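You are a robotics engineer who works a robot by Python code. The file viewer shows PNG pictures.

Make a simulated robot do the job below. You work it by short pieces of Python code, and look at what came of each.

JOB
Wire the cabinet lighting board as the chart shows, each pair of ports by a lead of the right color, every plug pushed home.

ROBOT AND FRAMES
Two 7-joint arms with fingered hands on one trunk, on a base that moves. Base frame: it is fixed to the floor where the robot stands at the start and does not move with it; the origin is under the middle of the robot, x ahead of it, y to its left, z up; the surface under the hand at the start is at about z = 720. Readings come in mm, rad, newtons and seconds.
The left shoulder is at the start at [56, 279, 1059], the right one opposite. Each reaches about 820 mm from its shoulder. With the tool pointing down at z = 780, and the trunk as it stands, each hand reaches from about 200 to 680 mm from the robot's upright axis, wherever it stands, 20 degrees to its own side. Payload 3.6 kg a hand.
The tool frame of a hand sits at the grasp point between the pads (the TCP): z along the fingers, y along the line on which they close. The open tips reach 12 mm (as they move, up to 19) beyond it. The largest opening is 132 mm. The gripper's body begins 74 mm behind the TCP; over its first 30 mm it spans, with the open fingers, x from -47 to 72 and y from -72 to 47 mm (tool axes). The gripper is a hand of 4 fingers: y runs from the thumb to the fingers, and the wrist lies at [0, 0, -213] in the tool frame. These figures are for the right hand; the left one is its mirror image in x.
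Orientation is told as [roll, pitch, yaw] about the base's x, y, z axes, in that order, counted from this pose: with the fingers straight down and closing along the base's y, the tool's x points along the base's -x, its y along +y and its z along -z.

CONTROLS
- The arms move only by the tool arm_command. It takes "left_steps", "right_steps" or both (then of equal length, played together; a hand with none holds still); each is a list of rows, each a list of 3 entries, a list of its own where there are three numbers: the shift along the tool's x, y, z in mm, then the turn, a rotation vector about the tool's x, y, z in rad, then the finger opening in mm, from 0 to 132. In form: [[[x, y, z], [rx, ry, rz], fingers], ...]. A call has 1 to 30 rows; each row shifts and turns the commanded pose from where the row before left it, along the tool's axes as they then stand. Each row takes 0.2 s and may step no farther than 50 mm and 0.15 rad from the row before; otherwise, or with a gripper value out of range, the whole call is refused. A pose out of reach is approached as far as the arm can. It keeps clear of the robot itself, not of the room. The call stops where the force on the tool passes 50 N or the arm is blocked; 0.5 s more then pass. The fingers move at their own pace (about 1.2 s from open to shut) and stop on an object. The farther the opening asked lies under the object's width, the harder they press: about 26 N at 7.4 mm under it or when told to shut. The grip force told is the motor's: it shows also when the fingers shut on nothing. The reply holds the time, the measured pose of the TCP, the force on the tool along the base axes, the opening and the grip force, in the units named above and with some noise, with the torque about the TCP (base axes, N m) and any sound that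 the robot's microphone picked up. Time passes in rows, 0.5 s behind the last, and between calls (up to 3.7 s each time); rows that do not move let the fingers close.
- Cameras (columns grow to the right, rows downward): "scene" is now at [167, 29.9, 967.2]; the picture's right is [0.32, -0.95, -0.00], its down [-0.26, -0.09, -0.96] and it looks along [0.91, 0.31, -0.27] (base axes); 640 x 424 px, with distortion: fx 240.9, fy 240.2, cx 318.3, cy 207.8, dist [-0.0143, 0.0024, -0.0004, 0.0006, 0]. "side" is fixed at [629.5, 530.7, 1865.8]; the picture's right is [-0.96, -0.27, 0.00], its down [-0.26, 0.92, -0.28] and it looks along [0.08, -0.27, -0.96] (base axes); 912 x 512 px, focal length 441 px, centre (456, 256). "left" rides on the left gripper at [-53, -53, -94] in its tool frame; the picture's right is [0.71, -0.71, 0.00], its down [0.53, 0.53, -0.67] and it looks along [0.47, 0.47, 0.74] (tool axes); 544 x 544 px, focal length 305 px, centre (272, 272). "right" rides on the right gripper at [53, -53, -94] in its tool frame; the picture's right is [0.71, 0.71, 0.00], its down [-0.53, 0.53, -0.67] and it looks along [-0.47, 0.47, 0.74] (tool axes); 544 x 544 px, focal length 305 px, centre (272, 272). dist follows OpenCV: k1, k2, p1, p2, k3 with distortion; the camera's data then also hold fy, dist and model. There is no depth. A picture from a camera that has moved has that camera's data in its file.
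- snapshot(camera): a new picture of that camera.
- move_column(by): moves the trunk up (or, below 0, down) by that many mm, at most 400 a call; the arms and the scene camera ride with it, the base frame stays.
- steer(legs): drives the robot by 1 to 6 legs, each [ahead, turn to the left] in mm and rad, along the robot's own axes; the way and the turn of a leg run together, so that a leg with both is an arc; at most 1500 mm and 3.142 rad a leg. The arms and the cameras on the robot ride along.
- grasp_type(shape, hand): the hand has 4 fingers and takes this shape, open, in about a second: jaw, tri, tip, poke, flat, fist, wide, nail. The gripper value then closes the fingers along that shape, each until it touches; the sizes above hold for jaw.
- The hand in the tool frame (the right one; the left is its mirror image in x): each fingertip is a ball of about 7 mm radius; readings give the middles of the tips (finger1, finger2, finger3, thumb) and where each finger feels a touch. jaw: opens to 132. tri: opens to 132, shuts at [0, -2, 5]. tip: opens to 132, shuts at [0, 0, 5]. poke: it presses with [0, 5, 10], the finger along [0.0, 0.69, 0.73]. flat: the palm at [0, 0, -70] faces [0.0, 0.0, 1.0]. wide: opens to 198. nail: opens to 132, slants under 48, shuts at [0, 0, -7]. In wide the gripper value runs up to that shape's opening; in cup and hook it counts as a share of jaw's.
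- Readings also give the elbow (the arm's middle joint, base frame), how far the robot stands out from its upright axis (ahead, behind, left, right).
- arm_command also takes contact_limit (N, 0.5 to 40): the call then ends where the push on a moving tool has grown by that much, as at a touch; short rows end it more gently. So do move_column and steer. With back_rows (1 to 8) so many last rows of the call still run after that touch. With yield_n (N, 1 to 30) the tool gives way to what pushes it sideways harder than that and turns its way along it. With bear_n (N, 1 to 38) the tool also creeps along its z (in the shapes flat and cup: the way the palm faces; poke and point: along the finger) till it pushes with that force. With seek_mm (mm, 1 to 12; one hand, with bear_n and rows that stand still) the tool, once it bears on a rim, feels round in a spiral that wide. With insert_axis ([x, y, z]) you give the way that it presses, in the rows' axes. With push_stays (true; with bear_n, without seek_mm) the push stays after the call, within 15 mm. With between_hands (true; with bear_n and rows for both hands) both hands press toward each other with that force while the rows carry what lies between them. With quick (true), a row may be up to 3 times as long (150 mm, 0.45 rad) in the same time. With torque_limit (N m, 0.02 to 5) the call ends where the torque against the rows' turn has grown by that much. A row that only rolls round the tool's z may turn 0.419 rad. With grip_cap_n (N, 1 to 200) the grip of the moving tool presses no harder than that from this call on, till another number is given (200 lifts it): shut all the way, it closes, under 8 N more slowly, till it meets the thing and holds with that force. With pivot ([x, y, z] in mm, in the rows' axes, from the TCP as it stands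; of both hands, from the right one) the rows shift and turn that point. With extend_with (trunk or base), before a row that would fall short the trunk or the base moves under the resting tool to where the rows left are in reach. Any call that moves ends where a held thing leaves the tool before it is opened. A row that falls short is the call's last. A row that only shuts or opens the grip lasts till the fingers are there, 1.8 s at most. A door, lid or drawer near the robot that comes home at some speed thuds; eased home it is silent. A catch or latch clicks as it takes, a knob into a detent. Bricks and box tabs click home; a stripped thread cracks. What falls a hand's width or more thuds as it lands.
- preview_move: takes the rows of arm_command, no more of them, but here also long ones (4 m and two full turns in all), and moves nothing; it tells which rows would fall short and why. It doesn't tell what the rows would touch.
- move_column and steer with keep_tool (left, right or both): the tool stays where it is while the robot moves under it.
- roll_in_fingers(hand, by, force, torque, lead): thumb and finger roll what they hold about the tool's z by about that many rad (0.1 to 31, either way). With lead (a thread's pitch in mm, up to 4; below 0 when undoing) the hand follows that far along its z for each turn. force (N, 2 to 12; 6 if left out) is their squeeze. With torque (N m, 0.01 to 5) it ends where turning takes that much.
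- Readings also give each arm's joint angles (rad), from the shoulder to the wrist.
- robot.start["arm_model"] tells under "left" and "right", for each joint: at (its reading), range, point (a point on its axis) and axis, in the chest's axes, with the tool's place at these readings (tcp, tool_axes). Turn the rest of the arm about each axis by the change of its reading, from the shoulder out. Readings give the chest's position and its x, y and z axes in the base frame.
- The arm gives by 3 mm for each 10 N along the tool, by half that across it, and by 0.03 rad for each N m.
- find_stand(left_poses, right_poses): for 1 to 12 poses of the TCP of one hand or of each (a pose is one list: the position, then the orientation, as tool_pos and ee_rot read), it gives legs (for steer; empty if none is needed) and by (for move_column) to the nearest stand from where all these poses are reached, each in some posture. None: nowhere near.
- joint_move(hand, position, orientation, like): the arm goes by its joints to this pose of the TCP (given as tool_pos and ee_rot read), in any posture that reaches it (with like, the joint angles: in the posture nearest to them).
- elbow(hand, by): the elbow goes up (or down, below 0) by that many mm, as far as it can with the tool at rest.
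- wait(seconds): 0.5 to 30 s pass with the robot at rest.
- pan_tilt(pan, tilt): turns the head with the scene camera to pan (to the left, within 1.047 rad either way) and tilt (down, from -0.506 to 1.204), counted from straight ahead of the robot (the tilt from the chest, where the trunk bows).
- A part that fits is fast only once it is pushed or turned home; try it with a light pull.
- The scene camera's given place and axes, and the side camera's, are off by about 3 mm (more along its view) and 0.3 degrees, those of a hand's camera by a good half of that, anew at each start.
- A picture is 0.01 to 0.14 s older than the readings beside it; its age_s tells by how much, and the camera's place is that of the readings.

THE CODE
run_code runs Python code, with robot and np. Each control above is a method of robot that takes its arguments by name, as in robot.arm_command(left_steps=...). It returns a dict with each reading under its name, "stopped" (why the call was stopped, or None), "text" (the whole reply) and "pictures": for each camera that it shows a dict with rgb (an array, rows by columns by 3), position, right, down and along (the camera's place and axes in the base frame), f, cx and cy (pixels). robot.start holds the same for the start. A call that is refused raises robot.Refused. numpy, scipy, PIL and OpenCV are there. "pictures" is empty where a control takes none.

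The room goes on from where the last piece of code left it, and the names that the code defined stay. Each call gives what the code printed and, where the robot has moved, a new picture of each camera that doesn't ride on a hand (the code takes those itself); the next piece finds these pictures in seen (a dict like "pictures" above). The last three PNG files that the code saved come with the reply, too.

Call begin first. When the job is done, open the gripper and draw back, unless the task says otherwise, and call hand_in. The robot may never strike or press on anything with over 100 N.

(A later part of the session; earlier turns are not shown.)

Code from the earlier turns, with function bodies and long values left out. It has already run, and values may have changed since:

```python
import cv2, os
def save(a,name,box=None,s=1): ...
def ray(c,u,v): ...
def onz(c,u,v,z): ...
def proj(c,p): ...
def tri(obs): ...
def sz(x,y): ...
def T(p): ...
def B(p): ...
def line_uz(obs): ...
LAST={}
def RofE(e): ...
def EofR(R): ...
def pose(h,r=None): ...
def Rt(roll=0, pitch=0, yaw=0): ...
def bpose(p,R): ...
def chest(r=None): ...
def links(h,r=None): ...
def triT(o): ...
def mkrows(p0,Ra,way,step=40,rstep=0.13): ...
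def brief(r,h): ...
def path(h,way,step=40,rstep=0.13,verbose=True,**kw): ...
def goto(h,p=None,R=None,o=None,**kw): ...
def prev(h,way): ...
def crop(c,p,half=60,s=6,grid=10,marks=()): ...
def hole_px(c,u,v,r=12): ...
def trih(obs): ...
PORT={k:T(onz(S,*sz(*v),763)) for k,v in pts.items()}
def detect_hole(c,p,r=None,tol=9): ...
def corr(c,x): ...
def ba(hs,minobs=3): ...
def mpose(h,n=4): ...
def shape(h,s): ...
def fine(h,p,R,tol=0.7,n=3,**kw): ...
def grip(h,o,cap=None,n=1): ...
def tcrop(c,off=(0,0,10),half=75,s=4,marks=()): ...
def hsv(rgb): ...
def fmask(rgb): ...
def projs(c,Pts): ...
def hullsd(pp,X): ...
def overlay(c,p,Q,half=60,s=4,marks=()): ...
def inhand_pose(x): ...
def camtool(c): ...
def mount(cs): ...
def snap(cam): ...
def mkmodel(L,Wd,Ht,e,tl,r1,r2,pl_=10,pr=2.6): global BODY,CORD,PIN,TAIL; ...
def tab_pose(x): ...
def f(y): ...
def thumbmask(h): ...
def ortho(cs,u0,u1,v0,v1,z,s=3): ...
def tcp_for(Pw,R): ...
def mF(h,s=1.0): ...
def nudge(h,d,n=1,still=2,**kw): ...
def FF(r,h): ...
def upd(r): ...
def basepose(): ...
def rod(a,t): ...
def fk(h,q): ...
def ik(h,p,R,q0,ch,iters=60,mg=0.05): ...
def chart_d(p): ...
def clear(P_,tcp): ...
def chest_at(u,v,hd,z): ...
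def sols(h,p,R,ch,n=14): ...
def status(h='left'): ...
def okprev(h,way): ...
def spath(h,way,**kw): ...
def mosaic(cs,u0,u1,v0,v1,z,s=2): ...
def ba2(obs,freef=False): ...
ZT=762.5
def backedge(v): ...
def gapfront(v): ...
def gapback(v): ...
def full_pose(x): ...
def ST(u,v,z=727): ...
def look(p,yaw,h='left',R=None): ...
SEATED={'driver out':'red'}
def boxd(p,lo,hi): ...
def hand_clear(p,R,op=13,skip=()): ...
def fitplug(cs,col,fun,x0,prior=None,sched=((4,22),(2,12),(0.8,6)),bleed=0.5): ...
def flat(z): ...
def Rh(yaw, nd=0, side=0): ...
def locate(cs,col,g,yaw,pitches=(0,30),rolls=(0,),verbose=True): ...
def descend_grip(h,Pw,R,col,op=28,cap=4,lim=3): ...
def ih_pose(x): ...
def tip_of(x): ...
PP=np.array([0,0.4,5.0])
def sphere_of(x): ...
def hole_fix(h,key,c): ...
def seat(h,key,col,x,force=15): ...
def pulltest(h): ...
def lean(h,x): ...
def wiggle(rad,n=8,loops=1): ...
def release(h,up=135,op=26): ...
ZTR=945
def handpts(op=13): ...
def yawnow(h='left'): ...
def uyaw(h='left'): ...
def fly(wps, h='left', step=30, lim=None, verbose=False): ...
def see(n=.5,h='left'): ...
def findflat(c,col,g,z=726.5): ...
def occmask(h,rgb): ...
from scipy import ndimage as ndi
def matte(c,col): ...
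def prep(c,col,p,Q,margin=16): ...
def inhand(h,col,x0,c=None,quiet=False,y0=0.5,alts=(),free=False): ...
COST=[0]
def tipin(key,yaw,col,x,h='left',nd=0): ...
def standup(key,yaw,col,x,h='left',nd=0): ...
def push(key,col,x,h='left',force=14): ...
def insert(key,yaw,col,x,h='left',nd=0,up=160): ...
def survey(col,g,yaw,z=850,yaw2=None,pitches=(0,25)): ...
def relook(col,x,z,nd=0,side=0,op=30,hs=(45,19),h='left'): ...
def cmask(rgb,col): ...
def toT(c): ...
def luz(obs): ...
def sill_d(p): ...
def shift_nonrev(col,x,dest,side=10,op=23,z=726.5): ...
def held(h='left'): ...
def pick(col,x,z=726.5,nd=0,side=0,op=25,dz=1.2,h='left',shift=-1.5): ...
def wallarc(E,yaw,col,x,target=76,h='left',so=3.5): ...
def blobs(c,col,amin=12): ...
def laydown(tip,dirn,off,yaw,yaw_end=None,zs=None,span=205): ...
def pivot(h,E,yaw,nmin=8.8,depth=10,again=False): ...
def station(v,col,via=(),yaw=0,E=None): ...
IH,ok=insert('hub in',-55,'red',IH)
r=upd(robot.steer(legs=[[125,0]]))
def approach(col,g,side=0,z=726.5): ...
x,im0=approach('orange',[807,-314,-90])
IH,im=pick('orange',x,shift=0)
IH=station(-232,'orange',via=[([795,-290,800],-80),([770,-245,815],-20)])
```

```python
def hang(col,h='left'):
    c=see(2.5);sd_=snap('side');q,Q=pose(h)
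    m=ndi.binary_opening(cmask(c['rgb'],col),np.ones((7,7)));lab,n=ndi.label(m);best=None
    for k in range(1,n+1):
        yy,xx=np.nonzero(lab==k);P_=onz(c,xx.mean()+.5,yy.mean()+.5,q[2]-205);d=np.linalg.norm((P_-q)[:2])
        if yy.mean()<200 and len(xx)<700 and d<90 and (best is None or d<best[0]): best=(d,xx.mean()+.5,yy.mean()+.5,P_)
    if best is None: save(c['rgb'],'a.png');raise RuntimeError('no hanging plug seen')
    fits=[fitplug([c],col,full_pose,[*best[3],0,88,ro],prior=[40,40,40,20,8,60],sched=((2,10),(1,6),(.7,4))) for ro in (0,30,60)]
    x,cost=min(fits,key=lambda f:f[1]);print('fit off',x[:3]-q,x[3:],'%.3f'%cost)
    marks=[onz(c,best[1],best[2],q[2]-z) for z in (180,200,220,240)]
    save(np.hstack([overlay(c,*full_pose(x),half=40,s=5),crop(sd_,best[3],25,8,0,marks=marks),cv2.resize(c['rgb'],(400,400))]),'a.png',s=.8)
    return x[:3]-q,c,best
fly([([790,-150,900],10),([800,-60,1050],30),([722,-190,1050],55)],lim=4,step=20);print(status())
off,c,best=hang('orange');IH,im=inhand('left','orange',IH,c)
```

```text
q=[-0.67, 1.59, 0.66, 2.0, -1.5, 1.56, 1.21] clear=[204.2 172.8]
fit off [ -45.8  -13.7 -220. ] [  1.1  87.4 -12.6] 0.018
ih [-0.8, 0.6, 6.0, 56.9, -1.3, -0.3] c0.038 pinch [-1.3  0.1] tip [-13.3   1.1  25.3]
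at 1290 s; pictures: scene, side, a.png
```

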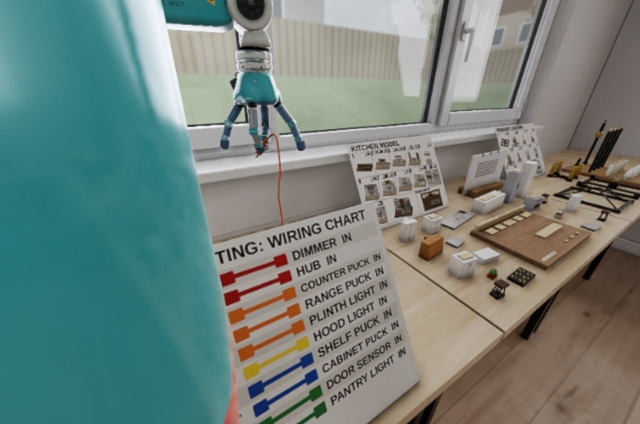

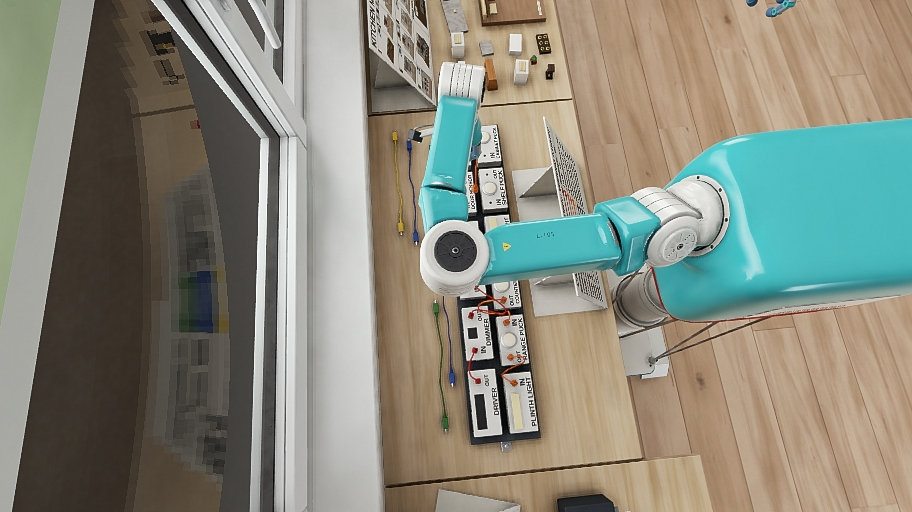

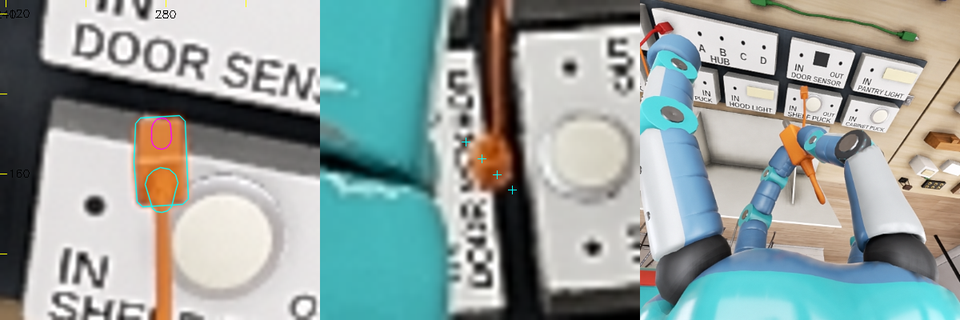

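```python
off=onz(c,best[1],best[2],pose('left')[0][2]-212)-pose('left')[0];print(off)
laydown([712,-243],[-0.08,1],off,55,58,span=200)
c=see();IH,im=inhand('left','orange',IH,c);save(np.hstack([im,cv2.resize(c['rgb'],(440,440))]),'b.png',s=.7);print(status())
if IH[3]>54:
    IH,ok=insert('A',58,'orange',IH);print(status())
```

```text
[ -37.5  -11.7 -212. ]
laid; hand at [732.7 -29.  878.6]
ih [-1.6, 0.7, 5.4, 54.7, -0.1, -0.3] c0.026 pinch [-1.2  1.1] tip [-14.9   0.7  24.2]
q=[-0.95, 0.98, 0.51, 2.15, -2.02, 1.37, 0.98] clear=[170.  154.1]
clear {'outer': {'board': 6.5, 'plugs': 16.4}, 'pinch': {'board': 4.5}}
ih [-1.5, 0.6, 5.5, 56.7, 0.7, -0.4] c0.019 pinch [-1.3  0.9] tip [-14.1   0.3  24.8]
hole seen off [-1.8  0.3]
left p=[716.  -25.8 786.8] rpy=[-0.1  0.  57.9] F=[-1.  -0.8  2.3] op=6.2 gf=7.2 elb=[ 677.5  238.8 1110.4] stop=stopped in row 10 (left hand): the force on the tool changed by as much as was asked; the commanded pose now lies on the row's line, as far along as the tool got
ih [-1.4, 0.6, 4.8, 58.6, -1.5, -0.3] c0.018 pinch [-0.5  1.3] tip [-13.4   1.3  24.4]
sphere [-0.6 -1.2  2.1] [-0.9 -0.8  2.1]
TIP NOT IN
q=[-0.81, 0.87, 0.24, 2.0, -2.22, 1.24, 0.96] clear=[145.3 168.3]
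at 1324 s; pictures: scene, side, b.png, a.png
```

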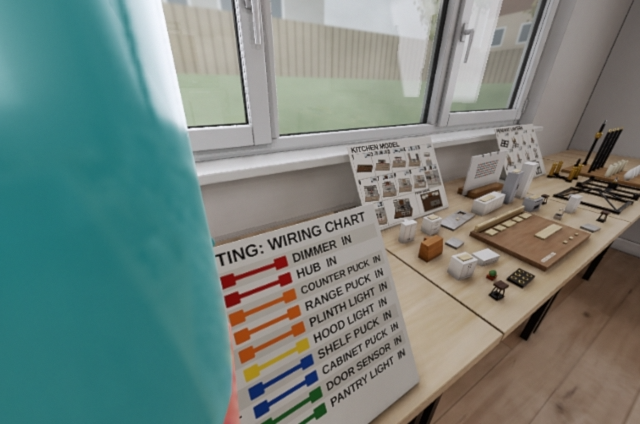

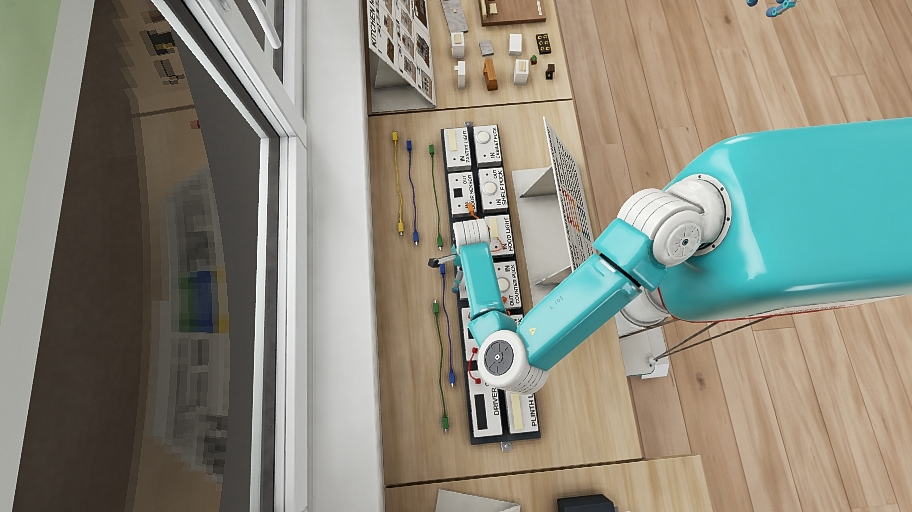

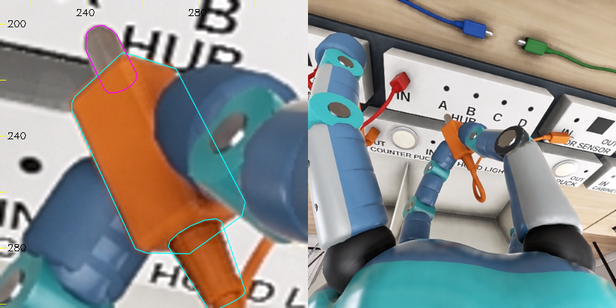

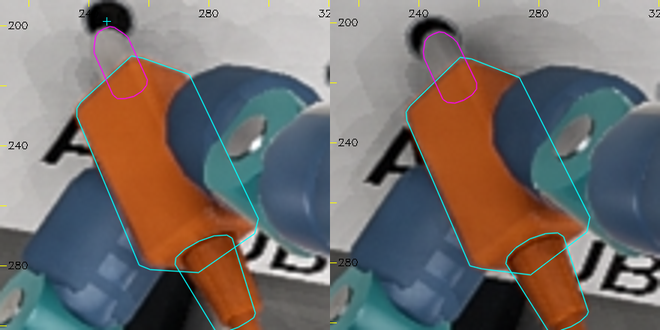

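```python
def finish(key,yaw,col,x,h='left',nd=0,up=160,ims=None):
    ims=[] if ims is None else ims;H=PORT[key]
    try:
        for i in range(3):
            q,Q=mpose(h,2);e=q+Q@sphere_of(x)-H
            if e[2]<1.3 and np.linalg.norm(e[:2])<2.5: break
            if np.linalg.norm(e[:2])>4: break
            hd=-Q[:2,0]
            nudge(h,[-e[0]+.6*hd[0],-e[1]+.6*hd[1],-1.0 if FF(LAST,h)[2]<3 else 0],3,1)
            x,im=inhand(h,col,x,quiet=True);q,Q=mpose(h,1);e=q+Q@sphere_of(x)-H;print(' adj sphere',e,FF(LAST,h),x[3])
        if e[2]>1.9 or np.linalg.norm(e[:2])>2.8: print('TIP NOT IN');return x,False
        x,ok,im=standup(key,yaw,col,x,h,nd);ims.append(im)
        if not ok: print('TIP LEFT THE HOLE');return x,False
        x,ok,im=push(key,col,x,h);ims.append(im)
        if not ok: print('NO SNAP');return x,False
        if not pulltest(h): print('PULL FAILED');return x,False
        SEATED[key]=col;r=release(h,up=up);print('SEATED',key,len(SEATED));return x,True
    finally:
        if ims: save(np.hstack(ims),'a.png',s=.55)
def insert(key,yaw,col,x,h='left',nd=0,up=160):
    x,e,ims=tipin(key,yaw,col,x,h,nd)
    return finish(key,yaw,col,x,h,nd,up,ims[1:])
IH,ok=finish('A',58,'orange',IH);print(status())
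```

```text
adj sphere [-1.8 -0.6  1. ] [-0.8 -2.   3. ] 59.07497390548635
 lean [-2.8 -0.4] sphere [-1.3 -0.5 -1.7] F [-0.4 -1.3  3.1] c0.018 [ 0.5  1.   3.9 91.5]
 lean [-2.2 -0.6] sphere [-1.2 -0.4 -1.8] F [ 0.  -1.4  3.2] c0.022 [ 0.6  1.   4.  91.4]
  HEARD snap
 push: tip [ -2.3  -0.4 -10.2] lean [-1.  -0.4] F [-0.6 -0.3 13.9] None snap True [ 0.2  1.3  1.4 90.5]
pull [-0.3 -1.8 -3.7] rose 1.9
left p=[723.6 -14.4 943.1] rpy=[ 0.   0.3 58.5] F=[ 0.4 -0.3 -0.1] op=26.7 gf=0.1 elb=[ 671.8  271.6 1149.7] stop=None
SEATED A 9
q=[-0.96, 0.84, 0.78, 2.3, -1.93, 1.64, 0.94] clear=[166.3 177.6]
at 1350 s; pictures: scene, side, a.png
```

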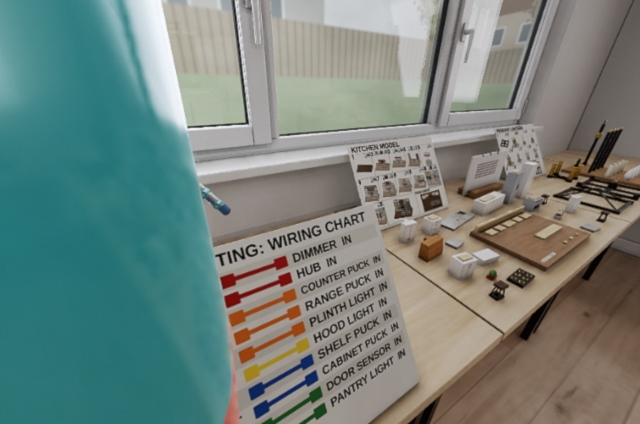

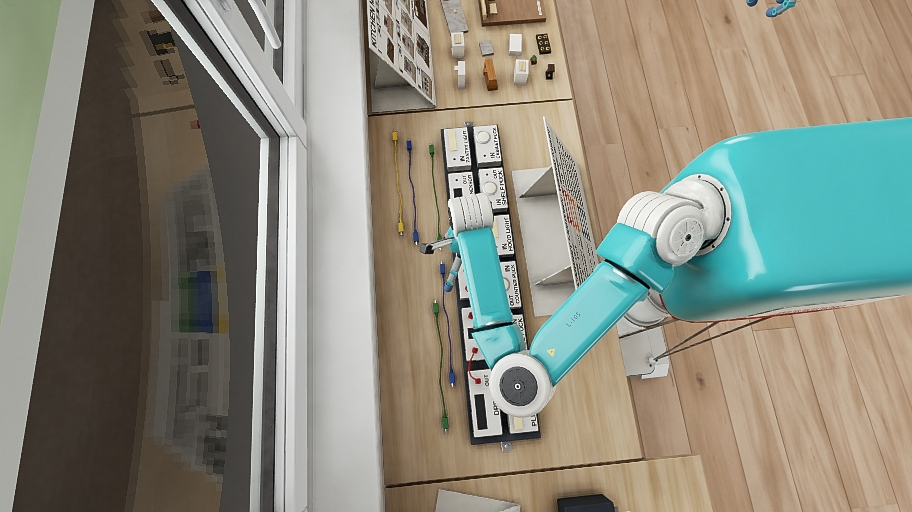

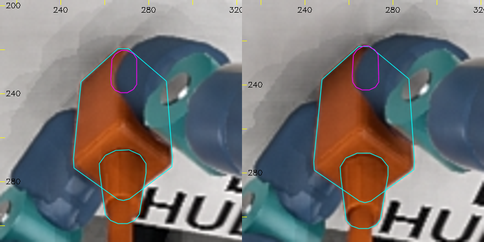

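```python
def find(col,g,z=769.5,yaw=-80,hz=900,rad=90):
    fly([([g[0],g[1],ZTR],yaw),([g[0],g[1],hz],yaw)],lim=4);c=see()
    m=ndi.binary_opening(cmask(c['rgb'],col),np.ones((8,8)));lab,n=ndi.label(m);cand=[]
    for k in range(1,n+1):
        yy,xx=np.nonzero(lab==k);P_=onz(c,xx.mean()+.5,yy.mean()+.5,z)
        if any(np.linalg.norm(proj(c,PORT[s]+[0,0,14])-[xx.mean(),yy.mean()])<14 for s in SEATED): continue
        d=np.linalg.norm(P_[:2]-np.array(g[:2]))
        if d<rad and len(xx)>100: cand.append((d,P_))
    if not cand: save(c['rgb'],'a.png');raise RuntimeError('not found')
    P_=min(cand,key=lambda t:t[0])[1]
    fits=[fitplug([c],col,flat(z),[P_[0],P_[1],a],prior=[40,40,60],sched=((3,14),(1,8))) for a in range(-180,180,45)]
    fits.sort(key=lambda f:f[1]);print([(f[0].round(1).tolist(),round(f[1],3)) for f in fits[:3]])
    x=fits[0][0]
    save(np.hstack([overlay(c,*flat(z)(x),half=55),cv2.resize(c['rgb'],(440,440))]),'a.png',s=.8)
    return x,c
x,c=find('orange',[705,-195]);print(status())
```

```text
[([690.7, -183.7, -80.4], np.float64(0.046)), ([690.7, -183.7, -80.4], np.float64(0.047)), ([690.7, -183.7, -80.5], np.float64(0.049))]
q=[-0.32, 1.4, -0.01, 1.97, -1.84, 1.34, -1.09] clear=[142.4 175.4]
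at 1360 s; pictures: scene, side, a.png
```

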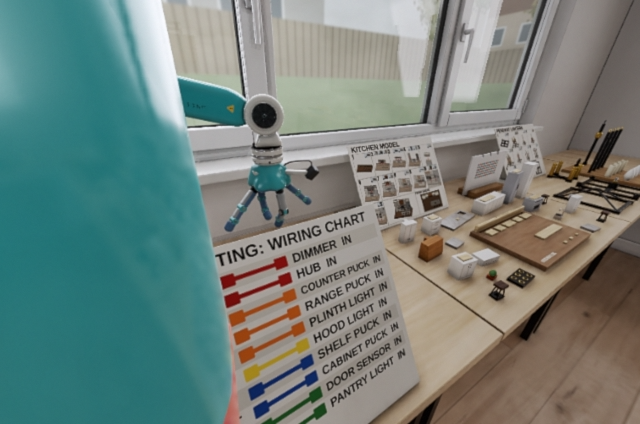

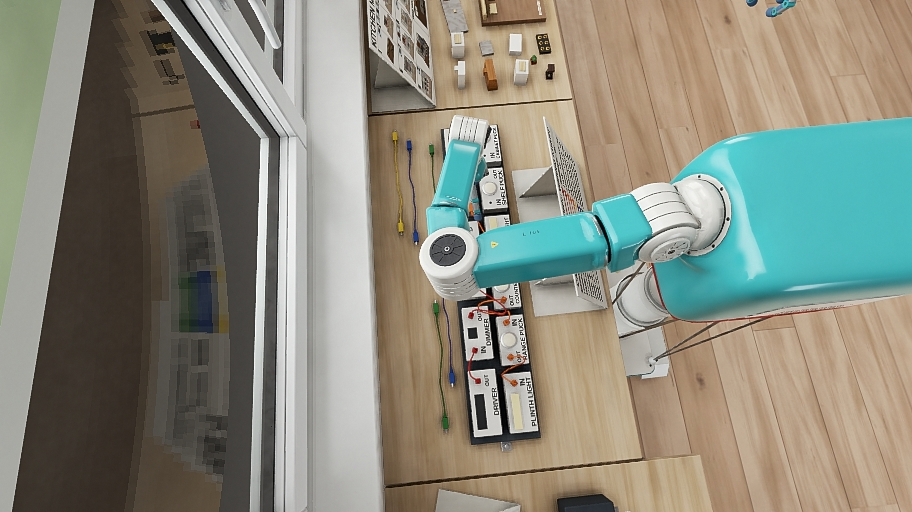

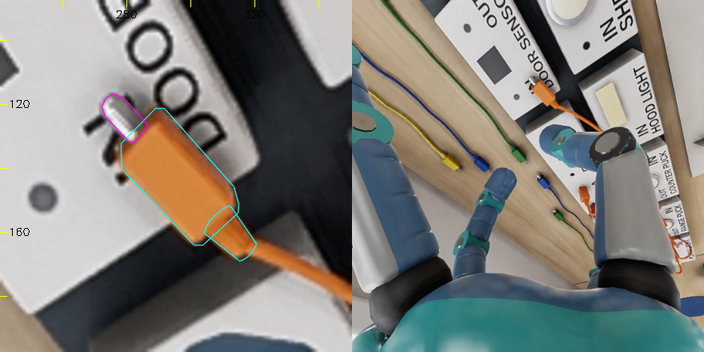

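```python
x,ims=relook('orange',x,769.5,hs=(45,22))
IH,im=pick('orange',x,z=769.3,dz=0.8,shift=0)
IH=station(-112,'orange',via=[([705,-160,860],-75),([745,-125,885],-30),([765,-115,860],0)]);print(status())
```

```text
flat [ 690.  -181.9  -80.7] 0.480
flat [ 690.8 -181.5  -79.8] 0.031
clear {'outer': {'board': 8.6}, 'pinch': {'board': 0.6}}
at [-0.   0.4 -1.3] [-0.2 -0.7  1.9] [None, [0.6, 17.5, 13.2], None, None]
op 9.7 [None, [0.3, 7.8, 8.3], None, [-0.5, -6.8, 5.7]]
ih [-0.5, 0.6, 6.0, -1.3, 0.1, -0.0] c0.040 pinch [-0.5 -1. ] tip [-23.5   0.6   5.5]
pivot end [ 0.5 -2.  -0.3] [ 0.8  0.1 -0. ]
ih [-1.8, 0.5, 7.9, 55.5, 0.6, 0.5] c0.013 pinch [-3.4 -0.2] tip [-14.8   0.2  26.8]
q=[-0.56, 1.12, 0.11, 1.82, -2.04, 1.24, 0.01] clear=[158.1 129.5]
at 1401 s; pictures: scene, side, b.png
```

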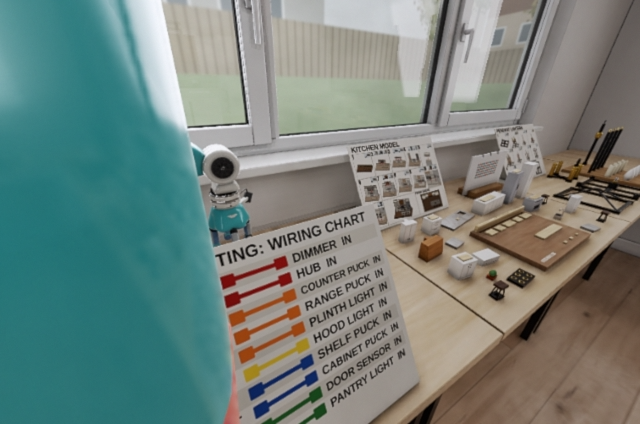

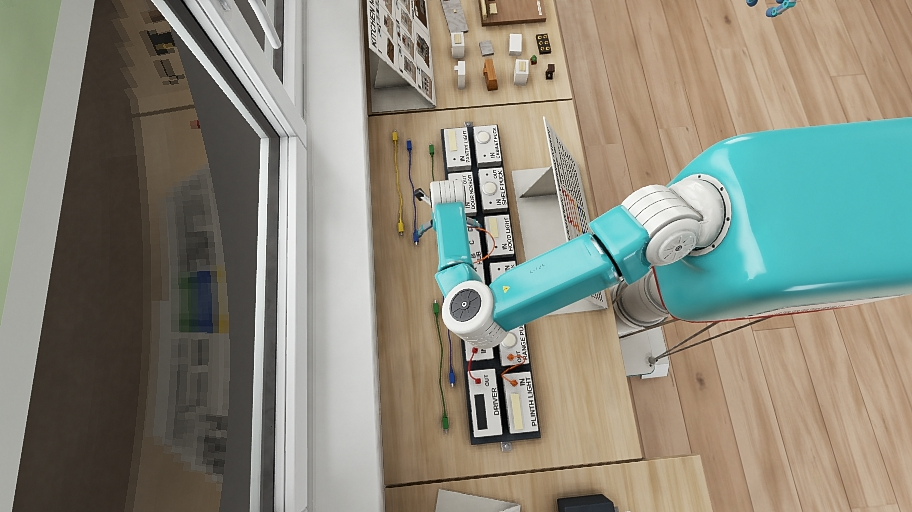

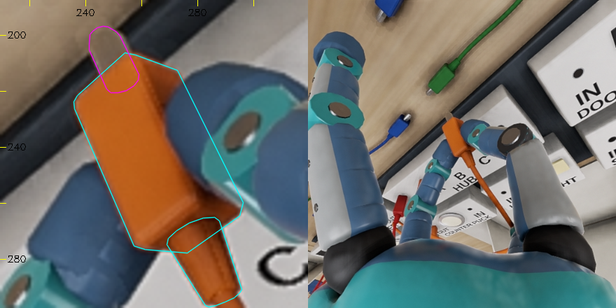

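```python
fly([([700,-108,815],0)],lim=4,step=15)
IH,im=wallarc([gapback(-105),-105],0,'orange',IH,target=78,so=3)
c=snap('left');save(np.hstack([im,cv2.resize(c['rgb'],(440,440))]),'b.png',s=.7)
fly([([660,-95,825],-50),([645,-50,825],-105),([642,-15,825],-128)],lim=4,step=15);print(status())
IH,ok=insert('counter in',-128,'orange',IH);print(status())
```

```text
ih [-0.7, 0.5, 8.4, 71.8, 0.7, 0.4] c0.012 pinch [-3.4 -0.4] tip [-7.8  0.2 30.3]
q=[-0.86, 1.6, -0.26, 2.31, -2.4, 0.75, -1.4] clear=[ 80.9 174.4]
clear {'outer': {'board': 6.5, 'plugs': 23.8}, 'pinch': {'board': 4.5}}
ih [-0.8, 0.5, 8.2, 73.4, 0.0, -0.3] c0.038 pinch [-3.3 -0.2] tip [-7.4  0.5 30.2]
hole seen off [0. 0.]
left p=[641.3  -3.1 790.3] rpy=[   0.1    0.1 -128.1] F=[-0.6  0.3  1.5] op=4.6 gf=6.6 elb=[ 756.   146.1 1222.7] stop=stopped in row 9 (left hand): the force on the tool changed by as much as was asked; the commanded pose now lies on the row's line, as far along as the tool got
ih [-0.5, 0.4, 8.0, 76.4, 0.7, -0.3] c0.025 pinch [-3.  -0.2] tip [-5.9  0.2 30.3]
sphere [ 1.1  0.3 -0.2] [0.4 0.4 1.7]
 lean [ 0.1 -0.6] sphere [ 0.6  1.2 -1.7] F [1.2 1.3 4.2] c0.057 [ 0.5  0.7  7.8 89.3]
  HEARD snap
 push: tip [  1.    0.5 -10.9] lean [0.3 0.1] F [ 0.8  2.  13.2] None snap True [ 0.6  0.9  6.  90. ]
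pull [ 1.1  0.3 -3.7] rose 2.1
left p=[636.5  -8.1 907.9] rpy=[  -0.1    0.1 -127.7] F=[-0.5  0.6  0.6] op=27.6 gf=0.1 elb=[ 705.3  255.2 1223.4] stop=None
SEATED counter in 10
q=[-1.18, 1.12, 0.48, 2.52, -2.1, 1.25, -1.87] clear=[ 74.3 230. ]
at 1448 s; pictures: scene, side, b.png, a.png
```

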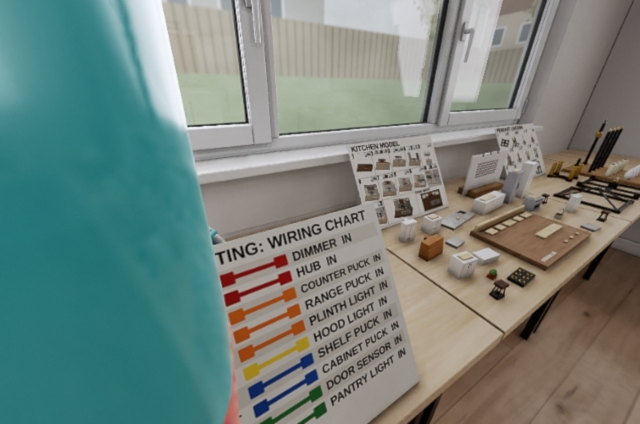

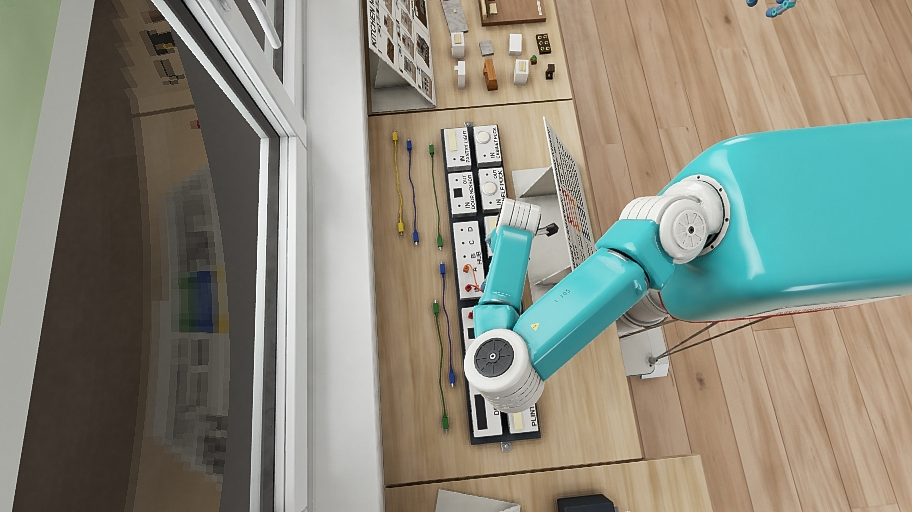

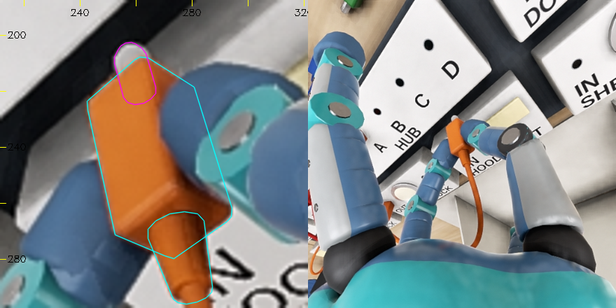

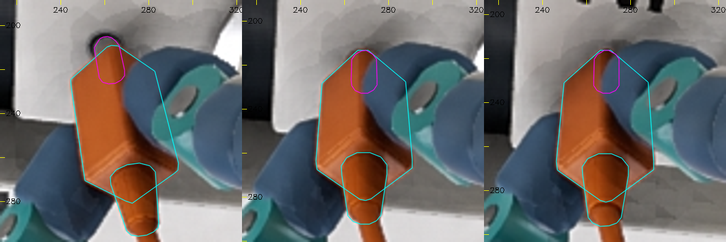

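```python
r=upd(robot.move_column(by=45));print(r['stopped'],chest()[0],pose('left')[0])
fly([([720,-90,965],-90)],lim=4);print(pose('left')[0],status())
fly([([790,-150,ZTR],60)]);fly([([790,-150,ZTR],90)]);print(pose('left')[0],status())
g=[884,-160,90];R=Rh(90,0,-8);print(hand_clear(tcp_for([884,-160,730],R),R,24),hand_clear(tcp_for([870,-160,780],R),R,24))
fly([([835,-160,860],90,0,-8),([865,-160,790],90,0,-8)],lim=4);c=see();print(status())
x,im0=findflat(c,'yellow',g)
x,ims=relook('yellow',x,726.5,side=-8,hs=(22,),op=26);print(status())
save(np.hstack([im0,ims[0]]),'a.png',s=.6)
```

```text
None [ 172.5   78.6 1284.9] [638.3  -7.6 953.1]
[718.  -90.8 964.5] q=[-0.76, 1.08, 0.51, 2.17, -1.95, 1.54, -1.46] clear=[168.6 192. ]
[ 788.4 -148.8  945.6] q=[-0.39, 0.97, 0.46, 1.81, -2.09, 1.71, 1.42] clear=[174.  121.4]
{'outer': {'table': 10.9}, 'pinch': {'table': 0.5}, 'cam': {'wall': 12.8}, 'body': {'wall': 22.8}, 'wrist': {'wall': 24.4}} {'cam': {'wall': -6.2}}
q=[-0.18, 0.87, 0.18, 1.22, -2.34, 1.26, 1.16] clear=[137.5  35.6]
flat [ 882.8 -162.1   89. ] 0.030
flat [ 881.4 -164.1   92.5] 0.133
q=[-0.06, 0.84, 0.13, 0.97, -2.35, 1.14, 1.04] clear=[128.3  23.3]
at 1471 s; pictures: scene, side, a.png
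```

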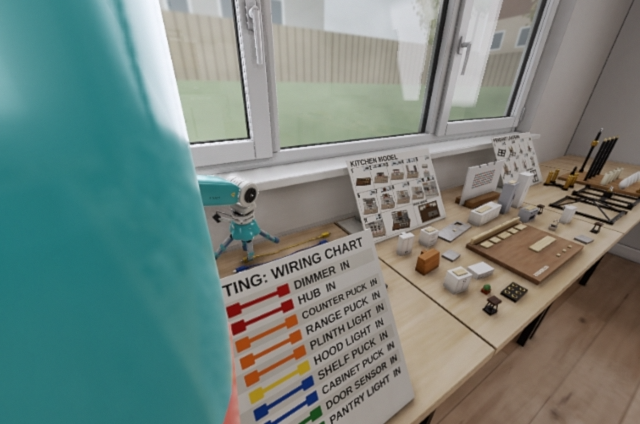

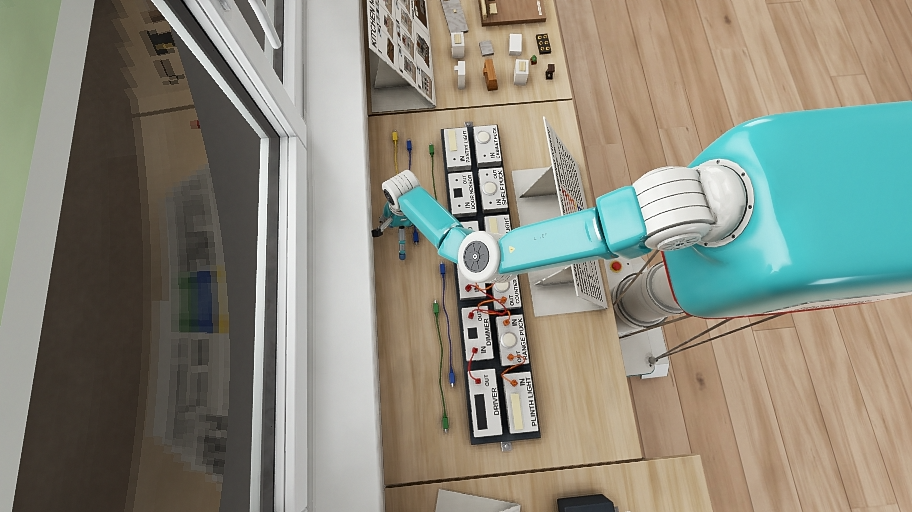

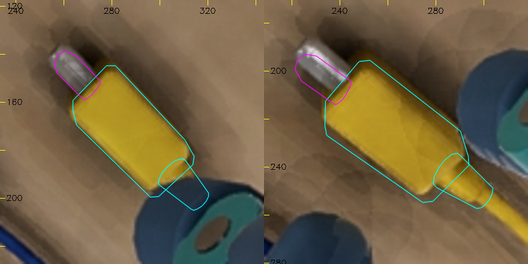

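```python
c=snap('left');h_,s_,v_=hsv(c['rgb']);print(h_[188:214:2,256],s_[188:214:2,256].round(2).tolist(),v_[188:214:2,256],sep='\n');print(h_[250,225:240:3],s_[250,225:240:3].round(2).tolist())
_cm=cmask
def cmask(rgb,col):
    if col!='yellow': return _cm(rgb,col)
    h,s,v=hsv(rgb);return ((h>=21)&(h<34)&((s>0.56)|((s>0.42)&(v>190)))|((h>=17)&(h<34)&(s>0.72)))&(v>35)
c=snap('left');x,im=findflat(c,'yellow',x);save(im,'a.png',s=.7)
```

```text
[14. 15. 16. 18. 18. 19. 20. 21. 22. 22. 23. 23. 23.]
[0.44, 0.46, 0.53, 0.78, 0.83, 0.84, 0.85, 0.84, 0.83, 0.78, 0.8, 0.8, 0.79]
[ 62.  52.  47.  46.  58.  68.  83. 116. 141. 158. 162. 163. 165.]
[16. 15. 16. 16. 16.] [0.38, 0.39, 0.4, 0.43, 0.42]
flat [ 882.5 -162.8   89.7] 0.028
at 1471 s; pictures: a.png
```

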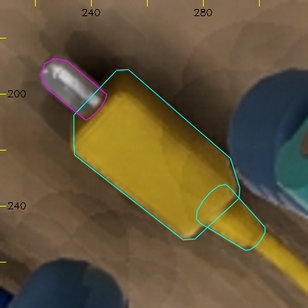

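```python
IH,im=pick('yellow',x,side=-8,op=23,dz=0.6,shift=0)
IH=station(-240,'yellow',via=[([840,-175,765],90,0,-6),([810,-200,810],85),([780,-230,815],30)]);print(status())
if IH[3]<62:
    fly([([700,-240,815],0)],lim=4,step=15)
    IH,im=wallarc([gapback(-280),-280],0,'yellow',IH,target=80,so=3)
fly([([780,-330,900],10),([800,-390,1040],30),([722,-240,1050],55)],lim=4,step=20);print(status())
off,c,best=hang('yellow');IH,im=inhand('left','yellow',IH,c)
```

```text
clear {'outer': {'table': 10.5}, 'pinch': {'table': 0.1}, 'cam': {'wall': 14.0}, 'body': {'wall': 24.4}}
at [ 0.   0.3 -0.9] [-0.1 -0.   3.1] [None, [-1.0, 16.2, 13.4], None, None]
op 7.3 [None, [-0.1, 7.5, 8.2], None, [1.0, -7.0, 4.3]]
ih [0.5, 0.6, 8.2, 3.6, -4.1, 0.2] c0.038 pinch [ 0.3 -3.3] tip [-22.4   2.3   9.7]
pivot end [-0.9 -1.9  0.3] [ 0.4 -0.1 -0.4]
ih [0.6, 0.5, 8.7, 61.5, -1.0, 0.3] c0.014 pinch [-3.  -2.3] tip [-10.4   0.8  28.9]
q=[-0.01, 0.98, -0.17, 1.37, -2.14, 1.31, -0.07] clear=[156.6 129.4]
ih [1.5, 0.5, 8.5, 77.9, -2.2, 0.3] c0.014 pinch [-3.1 -2.2] tip [-3.3  1.4 31. ]
q=[-0.1, 1.41, 0.16, 1.88, -1.7, 1.67, 1.22] clear=[213.3 172.9]
fit off [  21.1  -29.3 -218.6] [ 0.2 89.  -3.1] 0.012
ih [1.8, 0.5, 9.0, 77.8, -2.1, -0.3] c0.013 pinch [-3.5 -2.6] tip [-3.1  1.4 31.4]
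at 1546 s; pictures: scene, side, b.png, a.png
```

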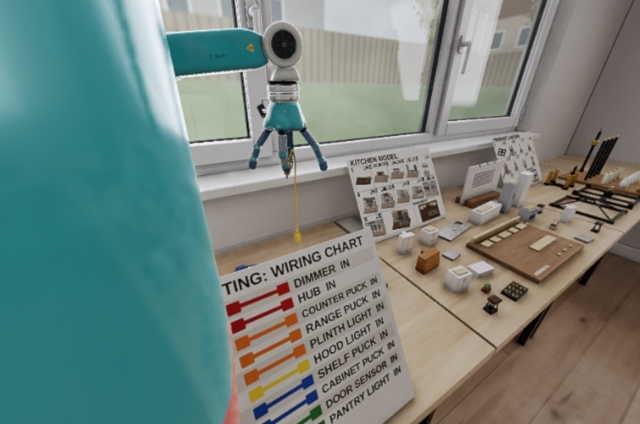

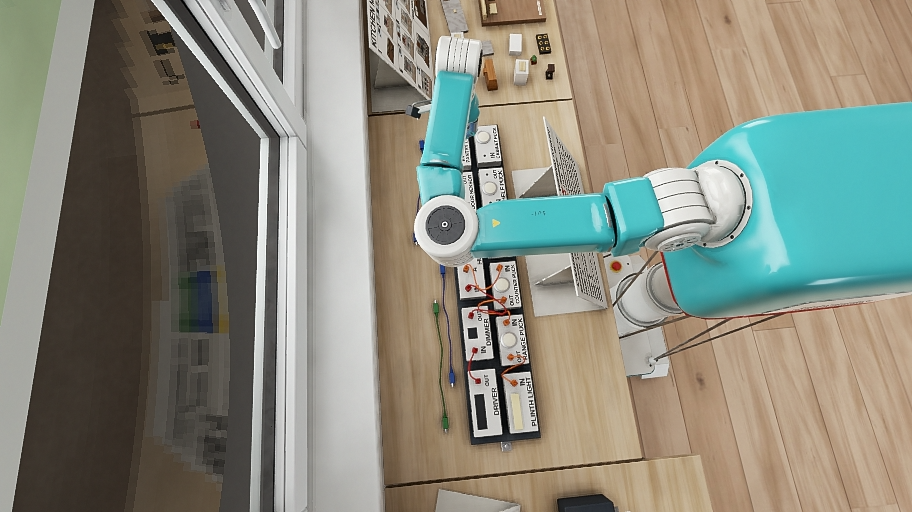

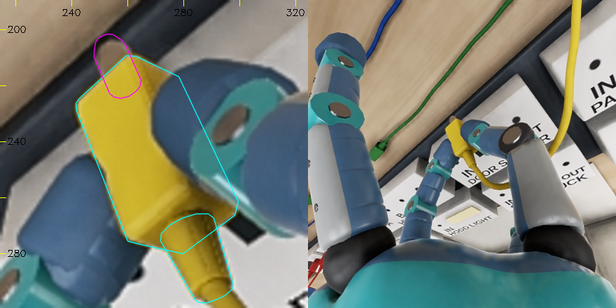

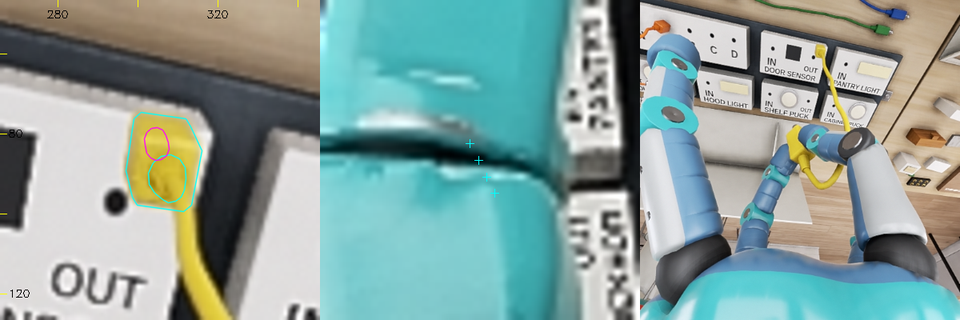

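```python
p2,e=tri([(c,best[1],best[2]),(toT(seen['scene']),297.5,237)]);off=p2-pose('left')[0];print(off,e)
laydown([708,-276],[0.05,1],off,55,58,span=190)
print(status())
IH,ok=insert('B',58,'yellow',IH);print(status())
if ok: x,c=find('yellow',[712,-225])
```

```text
[  23.5  -27.5 -204.9] [array([-0.3, -0.3]), array([ 0.1, -0. ])]
laid; hand at [692.9 -56.7 882.1]
q=[-0.82, 1.08, 0.23, 2.15, -2.12, 1.27, 1.2] clear=[130.8 193.5]
clear {'outer': {'board': 6.5, 'plugs': 19.3}, 'pinch': {'board': 4.5, 'plugs': 15.1}}
ih [1.8, 0.5, 8.9, 78.4, -1.9, 0.3] c0.016 pinch [-3.5 -2.6] tip [-2.8  1.3 31.4]
hole seen off [ 1.5 -1.1]
ih [2.1, 0.6, 8.8, 80.2, -2.9, -0.1] c0.017 pinch [-3.4 -2.7] tip [-1.8  1.7 31.5]
sphere [-1.6 -0.8 -2.2] [-0.6 -0.2  1.6]
 lean [-8.8 -3.4] sphere [-2.5 -2.9 -1.4] F [-2.5  0.1  1. ] c0.058 [ 3.4  0.9  8.7 97.4]
TIP LEFT THE HOLE
q=[-0.68, 0.97, 0.04, 1.83, -2.21, 1.1, 1.02] clear=[157.1 159.8]
at 1579 s; pictures: scene, side, a.png
```

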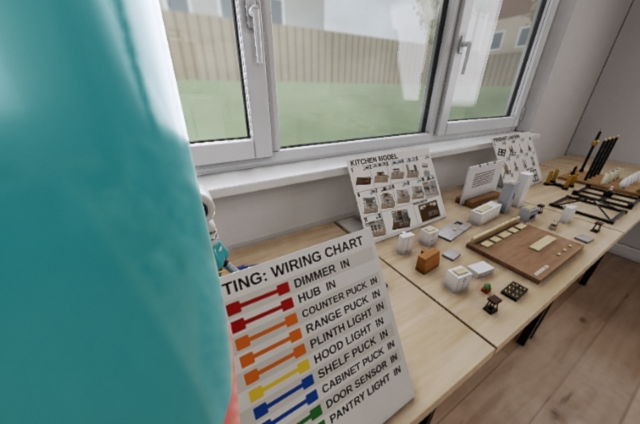

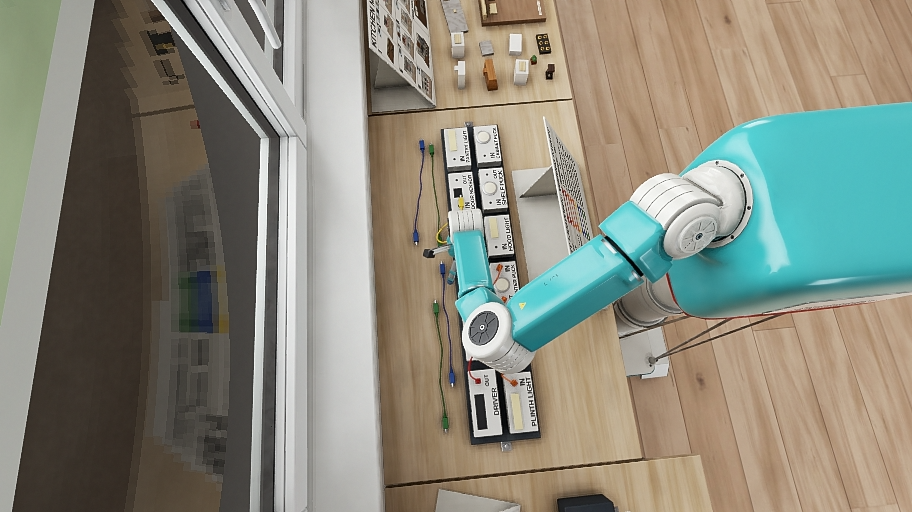

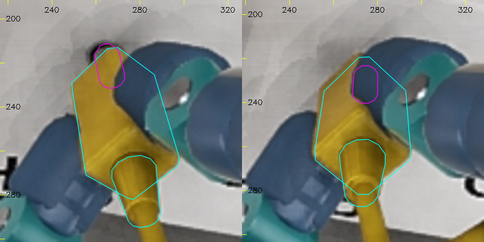

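```python
c=snap('left');h_,s_,v_=hsv(c['rgb']);print(h_[236,248:266:2],s_[236,248:266:2].round(2).tolist(),v_[236,248:266:2],sep='\n')
def cmask(rgb,col):
    if col!='yellow': return _cm(rgb,col)
    h,s,v=hsv(rgb);return ((h>=20)&(h<34)&(s>0.42)|((h>=17)&(h<34)&(s>0.62)))&(v>35)
c=snap('left');x,im=inhand('left','yellow',[2,0,8,88],c,free=True,y0=.8);q,Q=mpose('left',2)
print(np.degrees(lean('left',x)),q+Q@sphere_of(x)-PORT['B'],FF(LAST,'left'));save(im,'a.png',s=.8)
```

```text
[15. 15. 18. 19. 20. 20. 20. 21. 21.]
[0.04, 0.03, 0.09, 0.46, 0.64, 0.65, 0.66, 0.66, 0.66]
[157. 154. 132. 123. 132. 135. 139. 145. 149.]
ih [2.8, 0.9, 8.7, 94.4, -5.0, -0.3] c0.019 pinch [-3.9 -2.5] tip [ 4.6  2.9 31.5]
[-6.6 -1.3] [-1.5 -1.6 -1.6] [-1.6 -0.   1.2]
at 1580 s; pictures: scene, side, a.png
```

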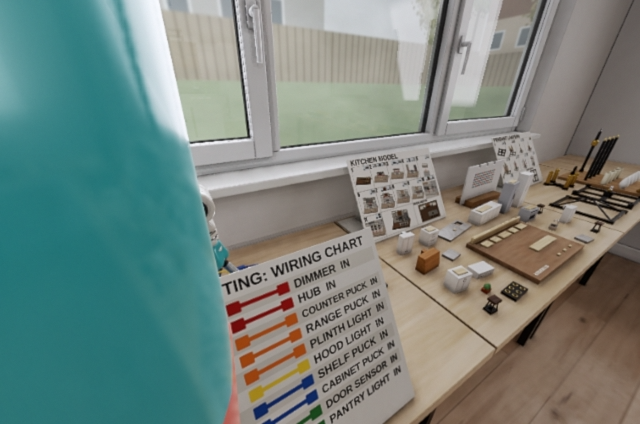

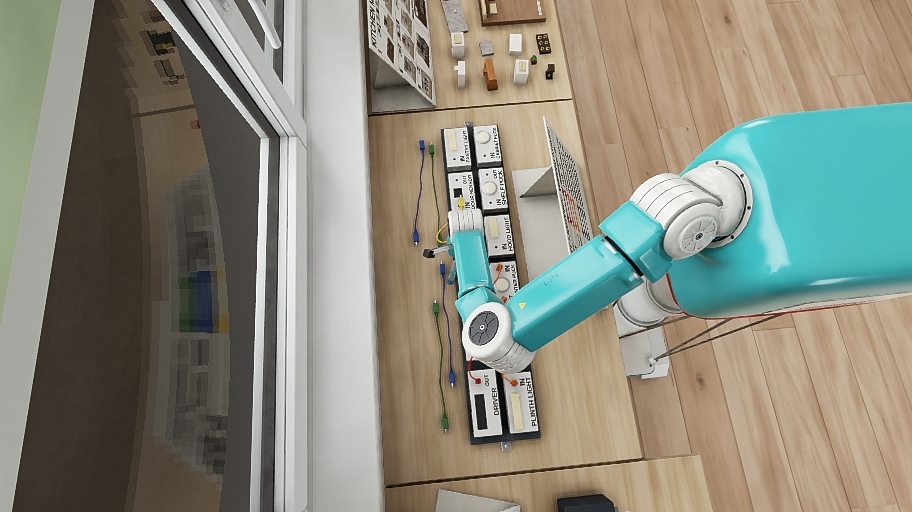

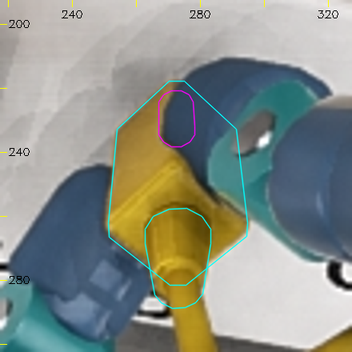

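```python
def upright(key,col,x,h='left'):
    H=PORT[key]
    for i in range(5):
        q,Q=mpose(h,1);x,im=inhand(h,col,x,free=True,y0=0.8,quiet=True);ln=np.degrees(lean(h,x));e=q+Q@sphere_of(x)-H;F=FF(LAST,h)
        print(' lean',ln,'sphere',e,'F',F,'c%.3f'%COST[0],x[:4])
        if np.linalg.norm(e[:2])>3.4 and e[2]>0.5: return x,False,im
        if np.linalg.norm(ln)<2.8: break
        d=np.radians(ln)*19;d*=min(1,4/np.linalg.norm(d))
        nudge(h,[d[0],d[1],-0.7 if F[2]<1.2 else (0.7 if F[2]>4 else 0)],3,1)
    return x,True,im
def standup(key,yaw,col,x,h='left',nd=0):
    H=PORT[key];R=Rh(yaw,nd);sp=sphere_of(x)
    off=sp-PP;L=np.hypot(off[0],off[2]);a0=np.degrees(np.arctan2(off[2],-off[0]));need=89-nd-x[3];way=[]
    if abs(need)>6:
        for f_ in (0.33,0.66,1.0):
            a=np.radians(a0+need*f_);s_=PP+np.array([-L*np.cos(a),off[1],L*np.sin(a)])
            way.append((H+[0,0,-1.5-1.3*f_]-R@s_,R))
        path(h,way,step=0.9,contact_limit=7,verbose=False)
        x=x.copy();x[3]=88-nd
    return upright(key,col,x,h)
IH,ok=finish('B',58,'yellow',x);print(status())
if ok: os.replace('a.png','b.png');x,c=find('yellow',[712,-225])
```

```text
lean [-7.1 -1.6] sphere [-1.6 -1.7 -1.4] F [-2.1 -0.3  1.6] c0.014 [ 2.8  0.8  8.6 94.9]
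 lean [-1.9  1.8] sphere [-1.9  1.1 -2. ] F [-0.3 -0.4  1.9] c0.011 [ 2.5  0.7  8.6 89.5]
  HEARD snap
 push: tip [ -1.5   0.4 -10. ] lean [0.3 0.4] F [-1.7  1.3 14. ] None snap True [ 1.7  1.   5.4 89.4]
pull [-1.8 -1.9 -3.2] rose 2.1
left p=[722.2 -48.7 941.1] rpy=[-0.1  0.  58.1] F=[1.1 0.1 0.6] op=27.5 gf=0.1 elb=[ 712.1  232.  1216.5] stop=None
SEATED B 11
q=[-0.93, 1.04, 0.52, 2.19, -1.98, 1.4, 1.07] clear=[167.2 177.1]
[([712.6, -200.3, -89.2], np.float64(0.073)), ([712.6, -200.3, -89.1], np.float64(0.076)), ([712.6, -200.3, -89.2], np.float64(0.076))]
at 1611 s; pictures: scene, side, b.png, a.png
```

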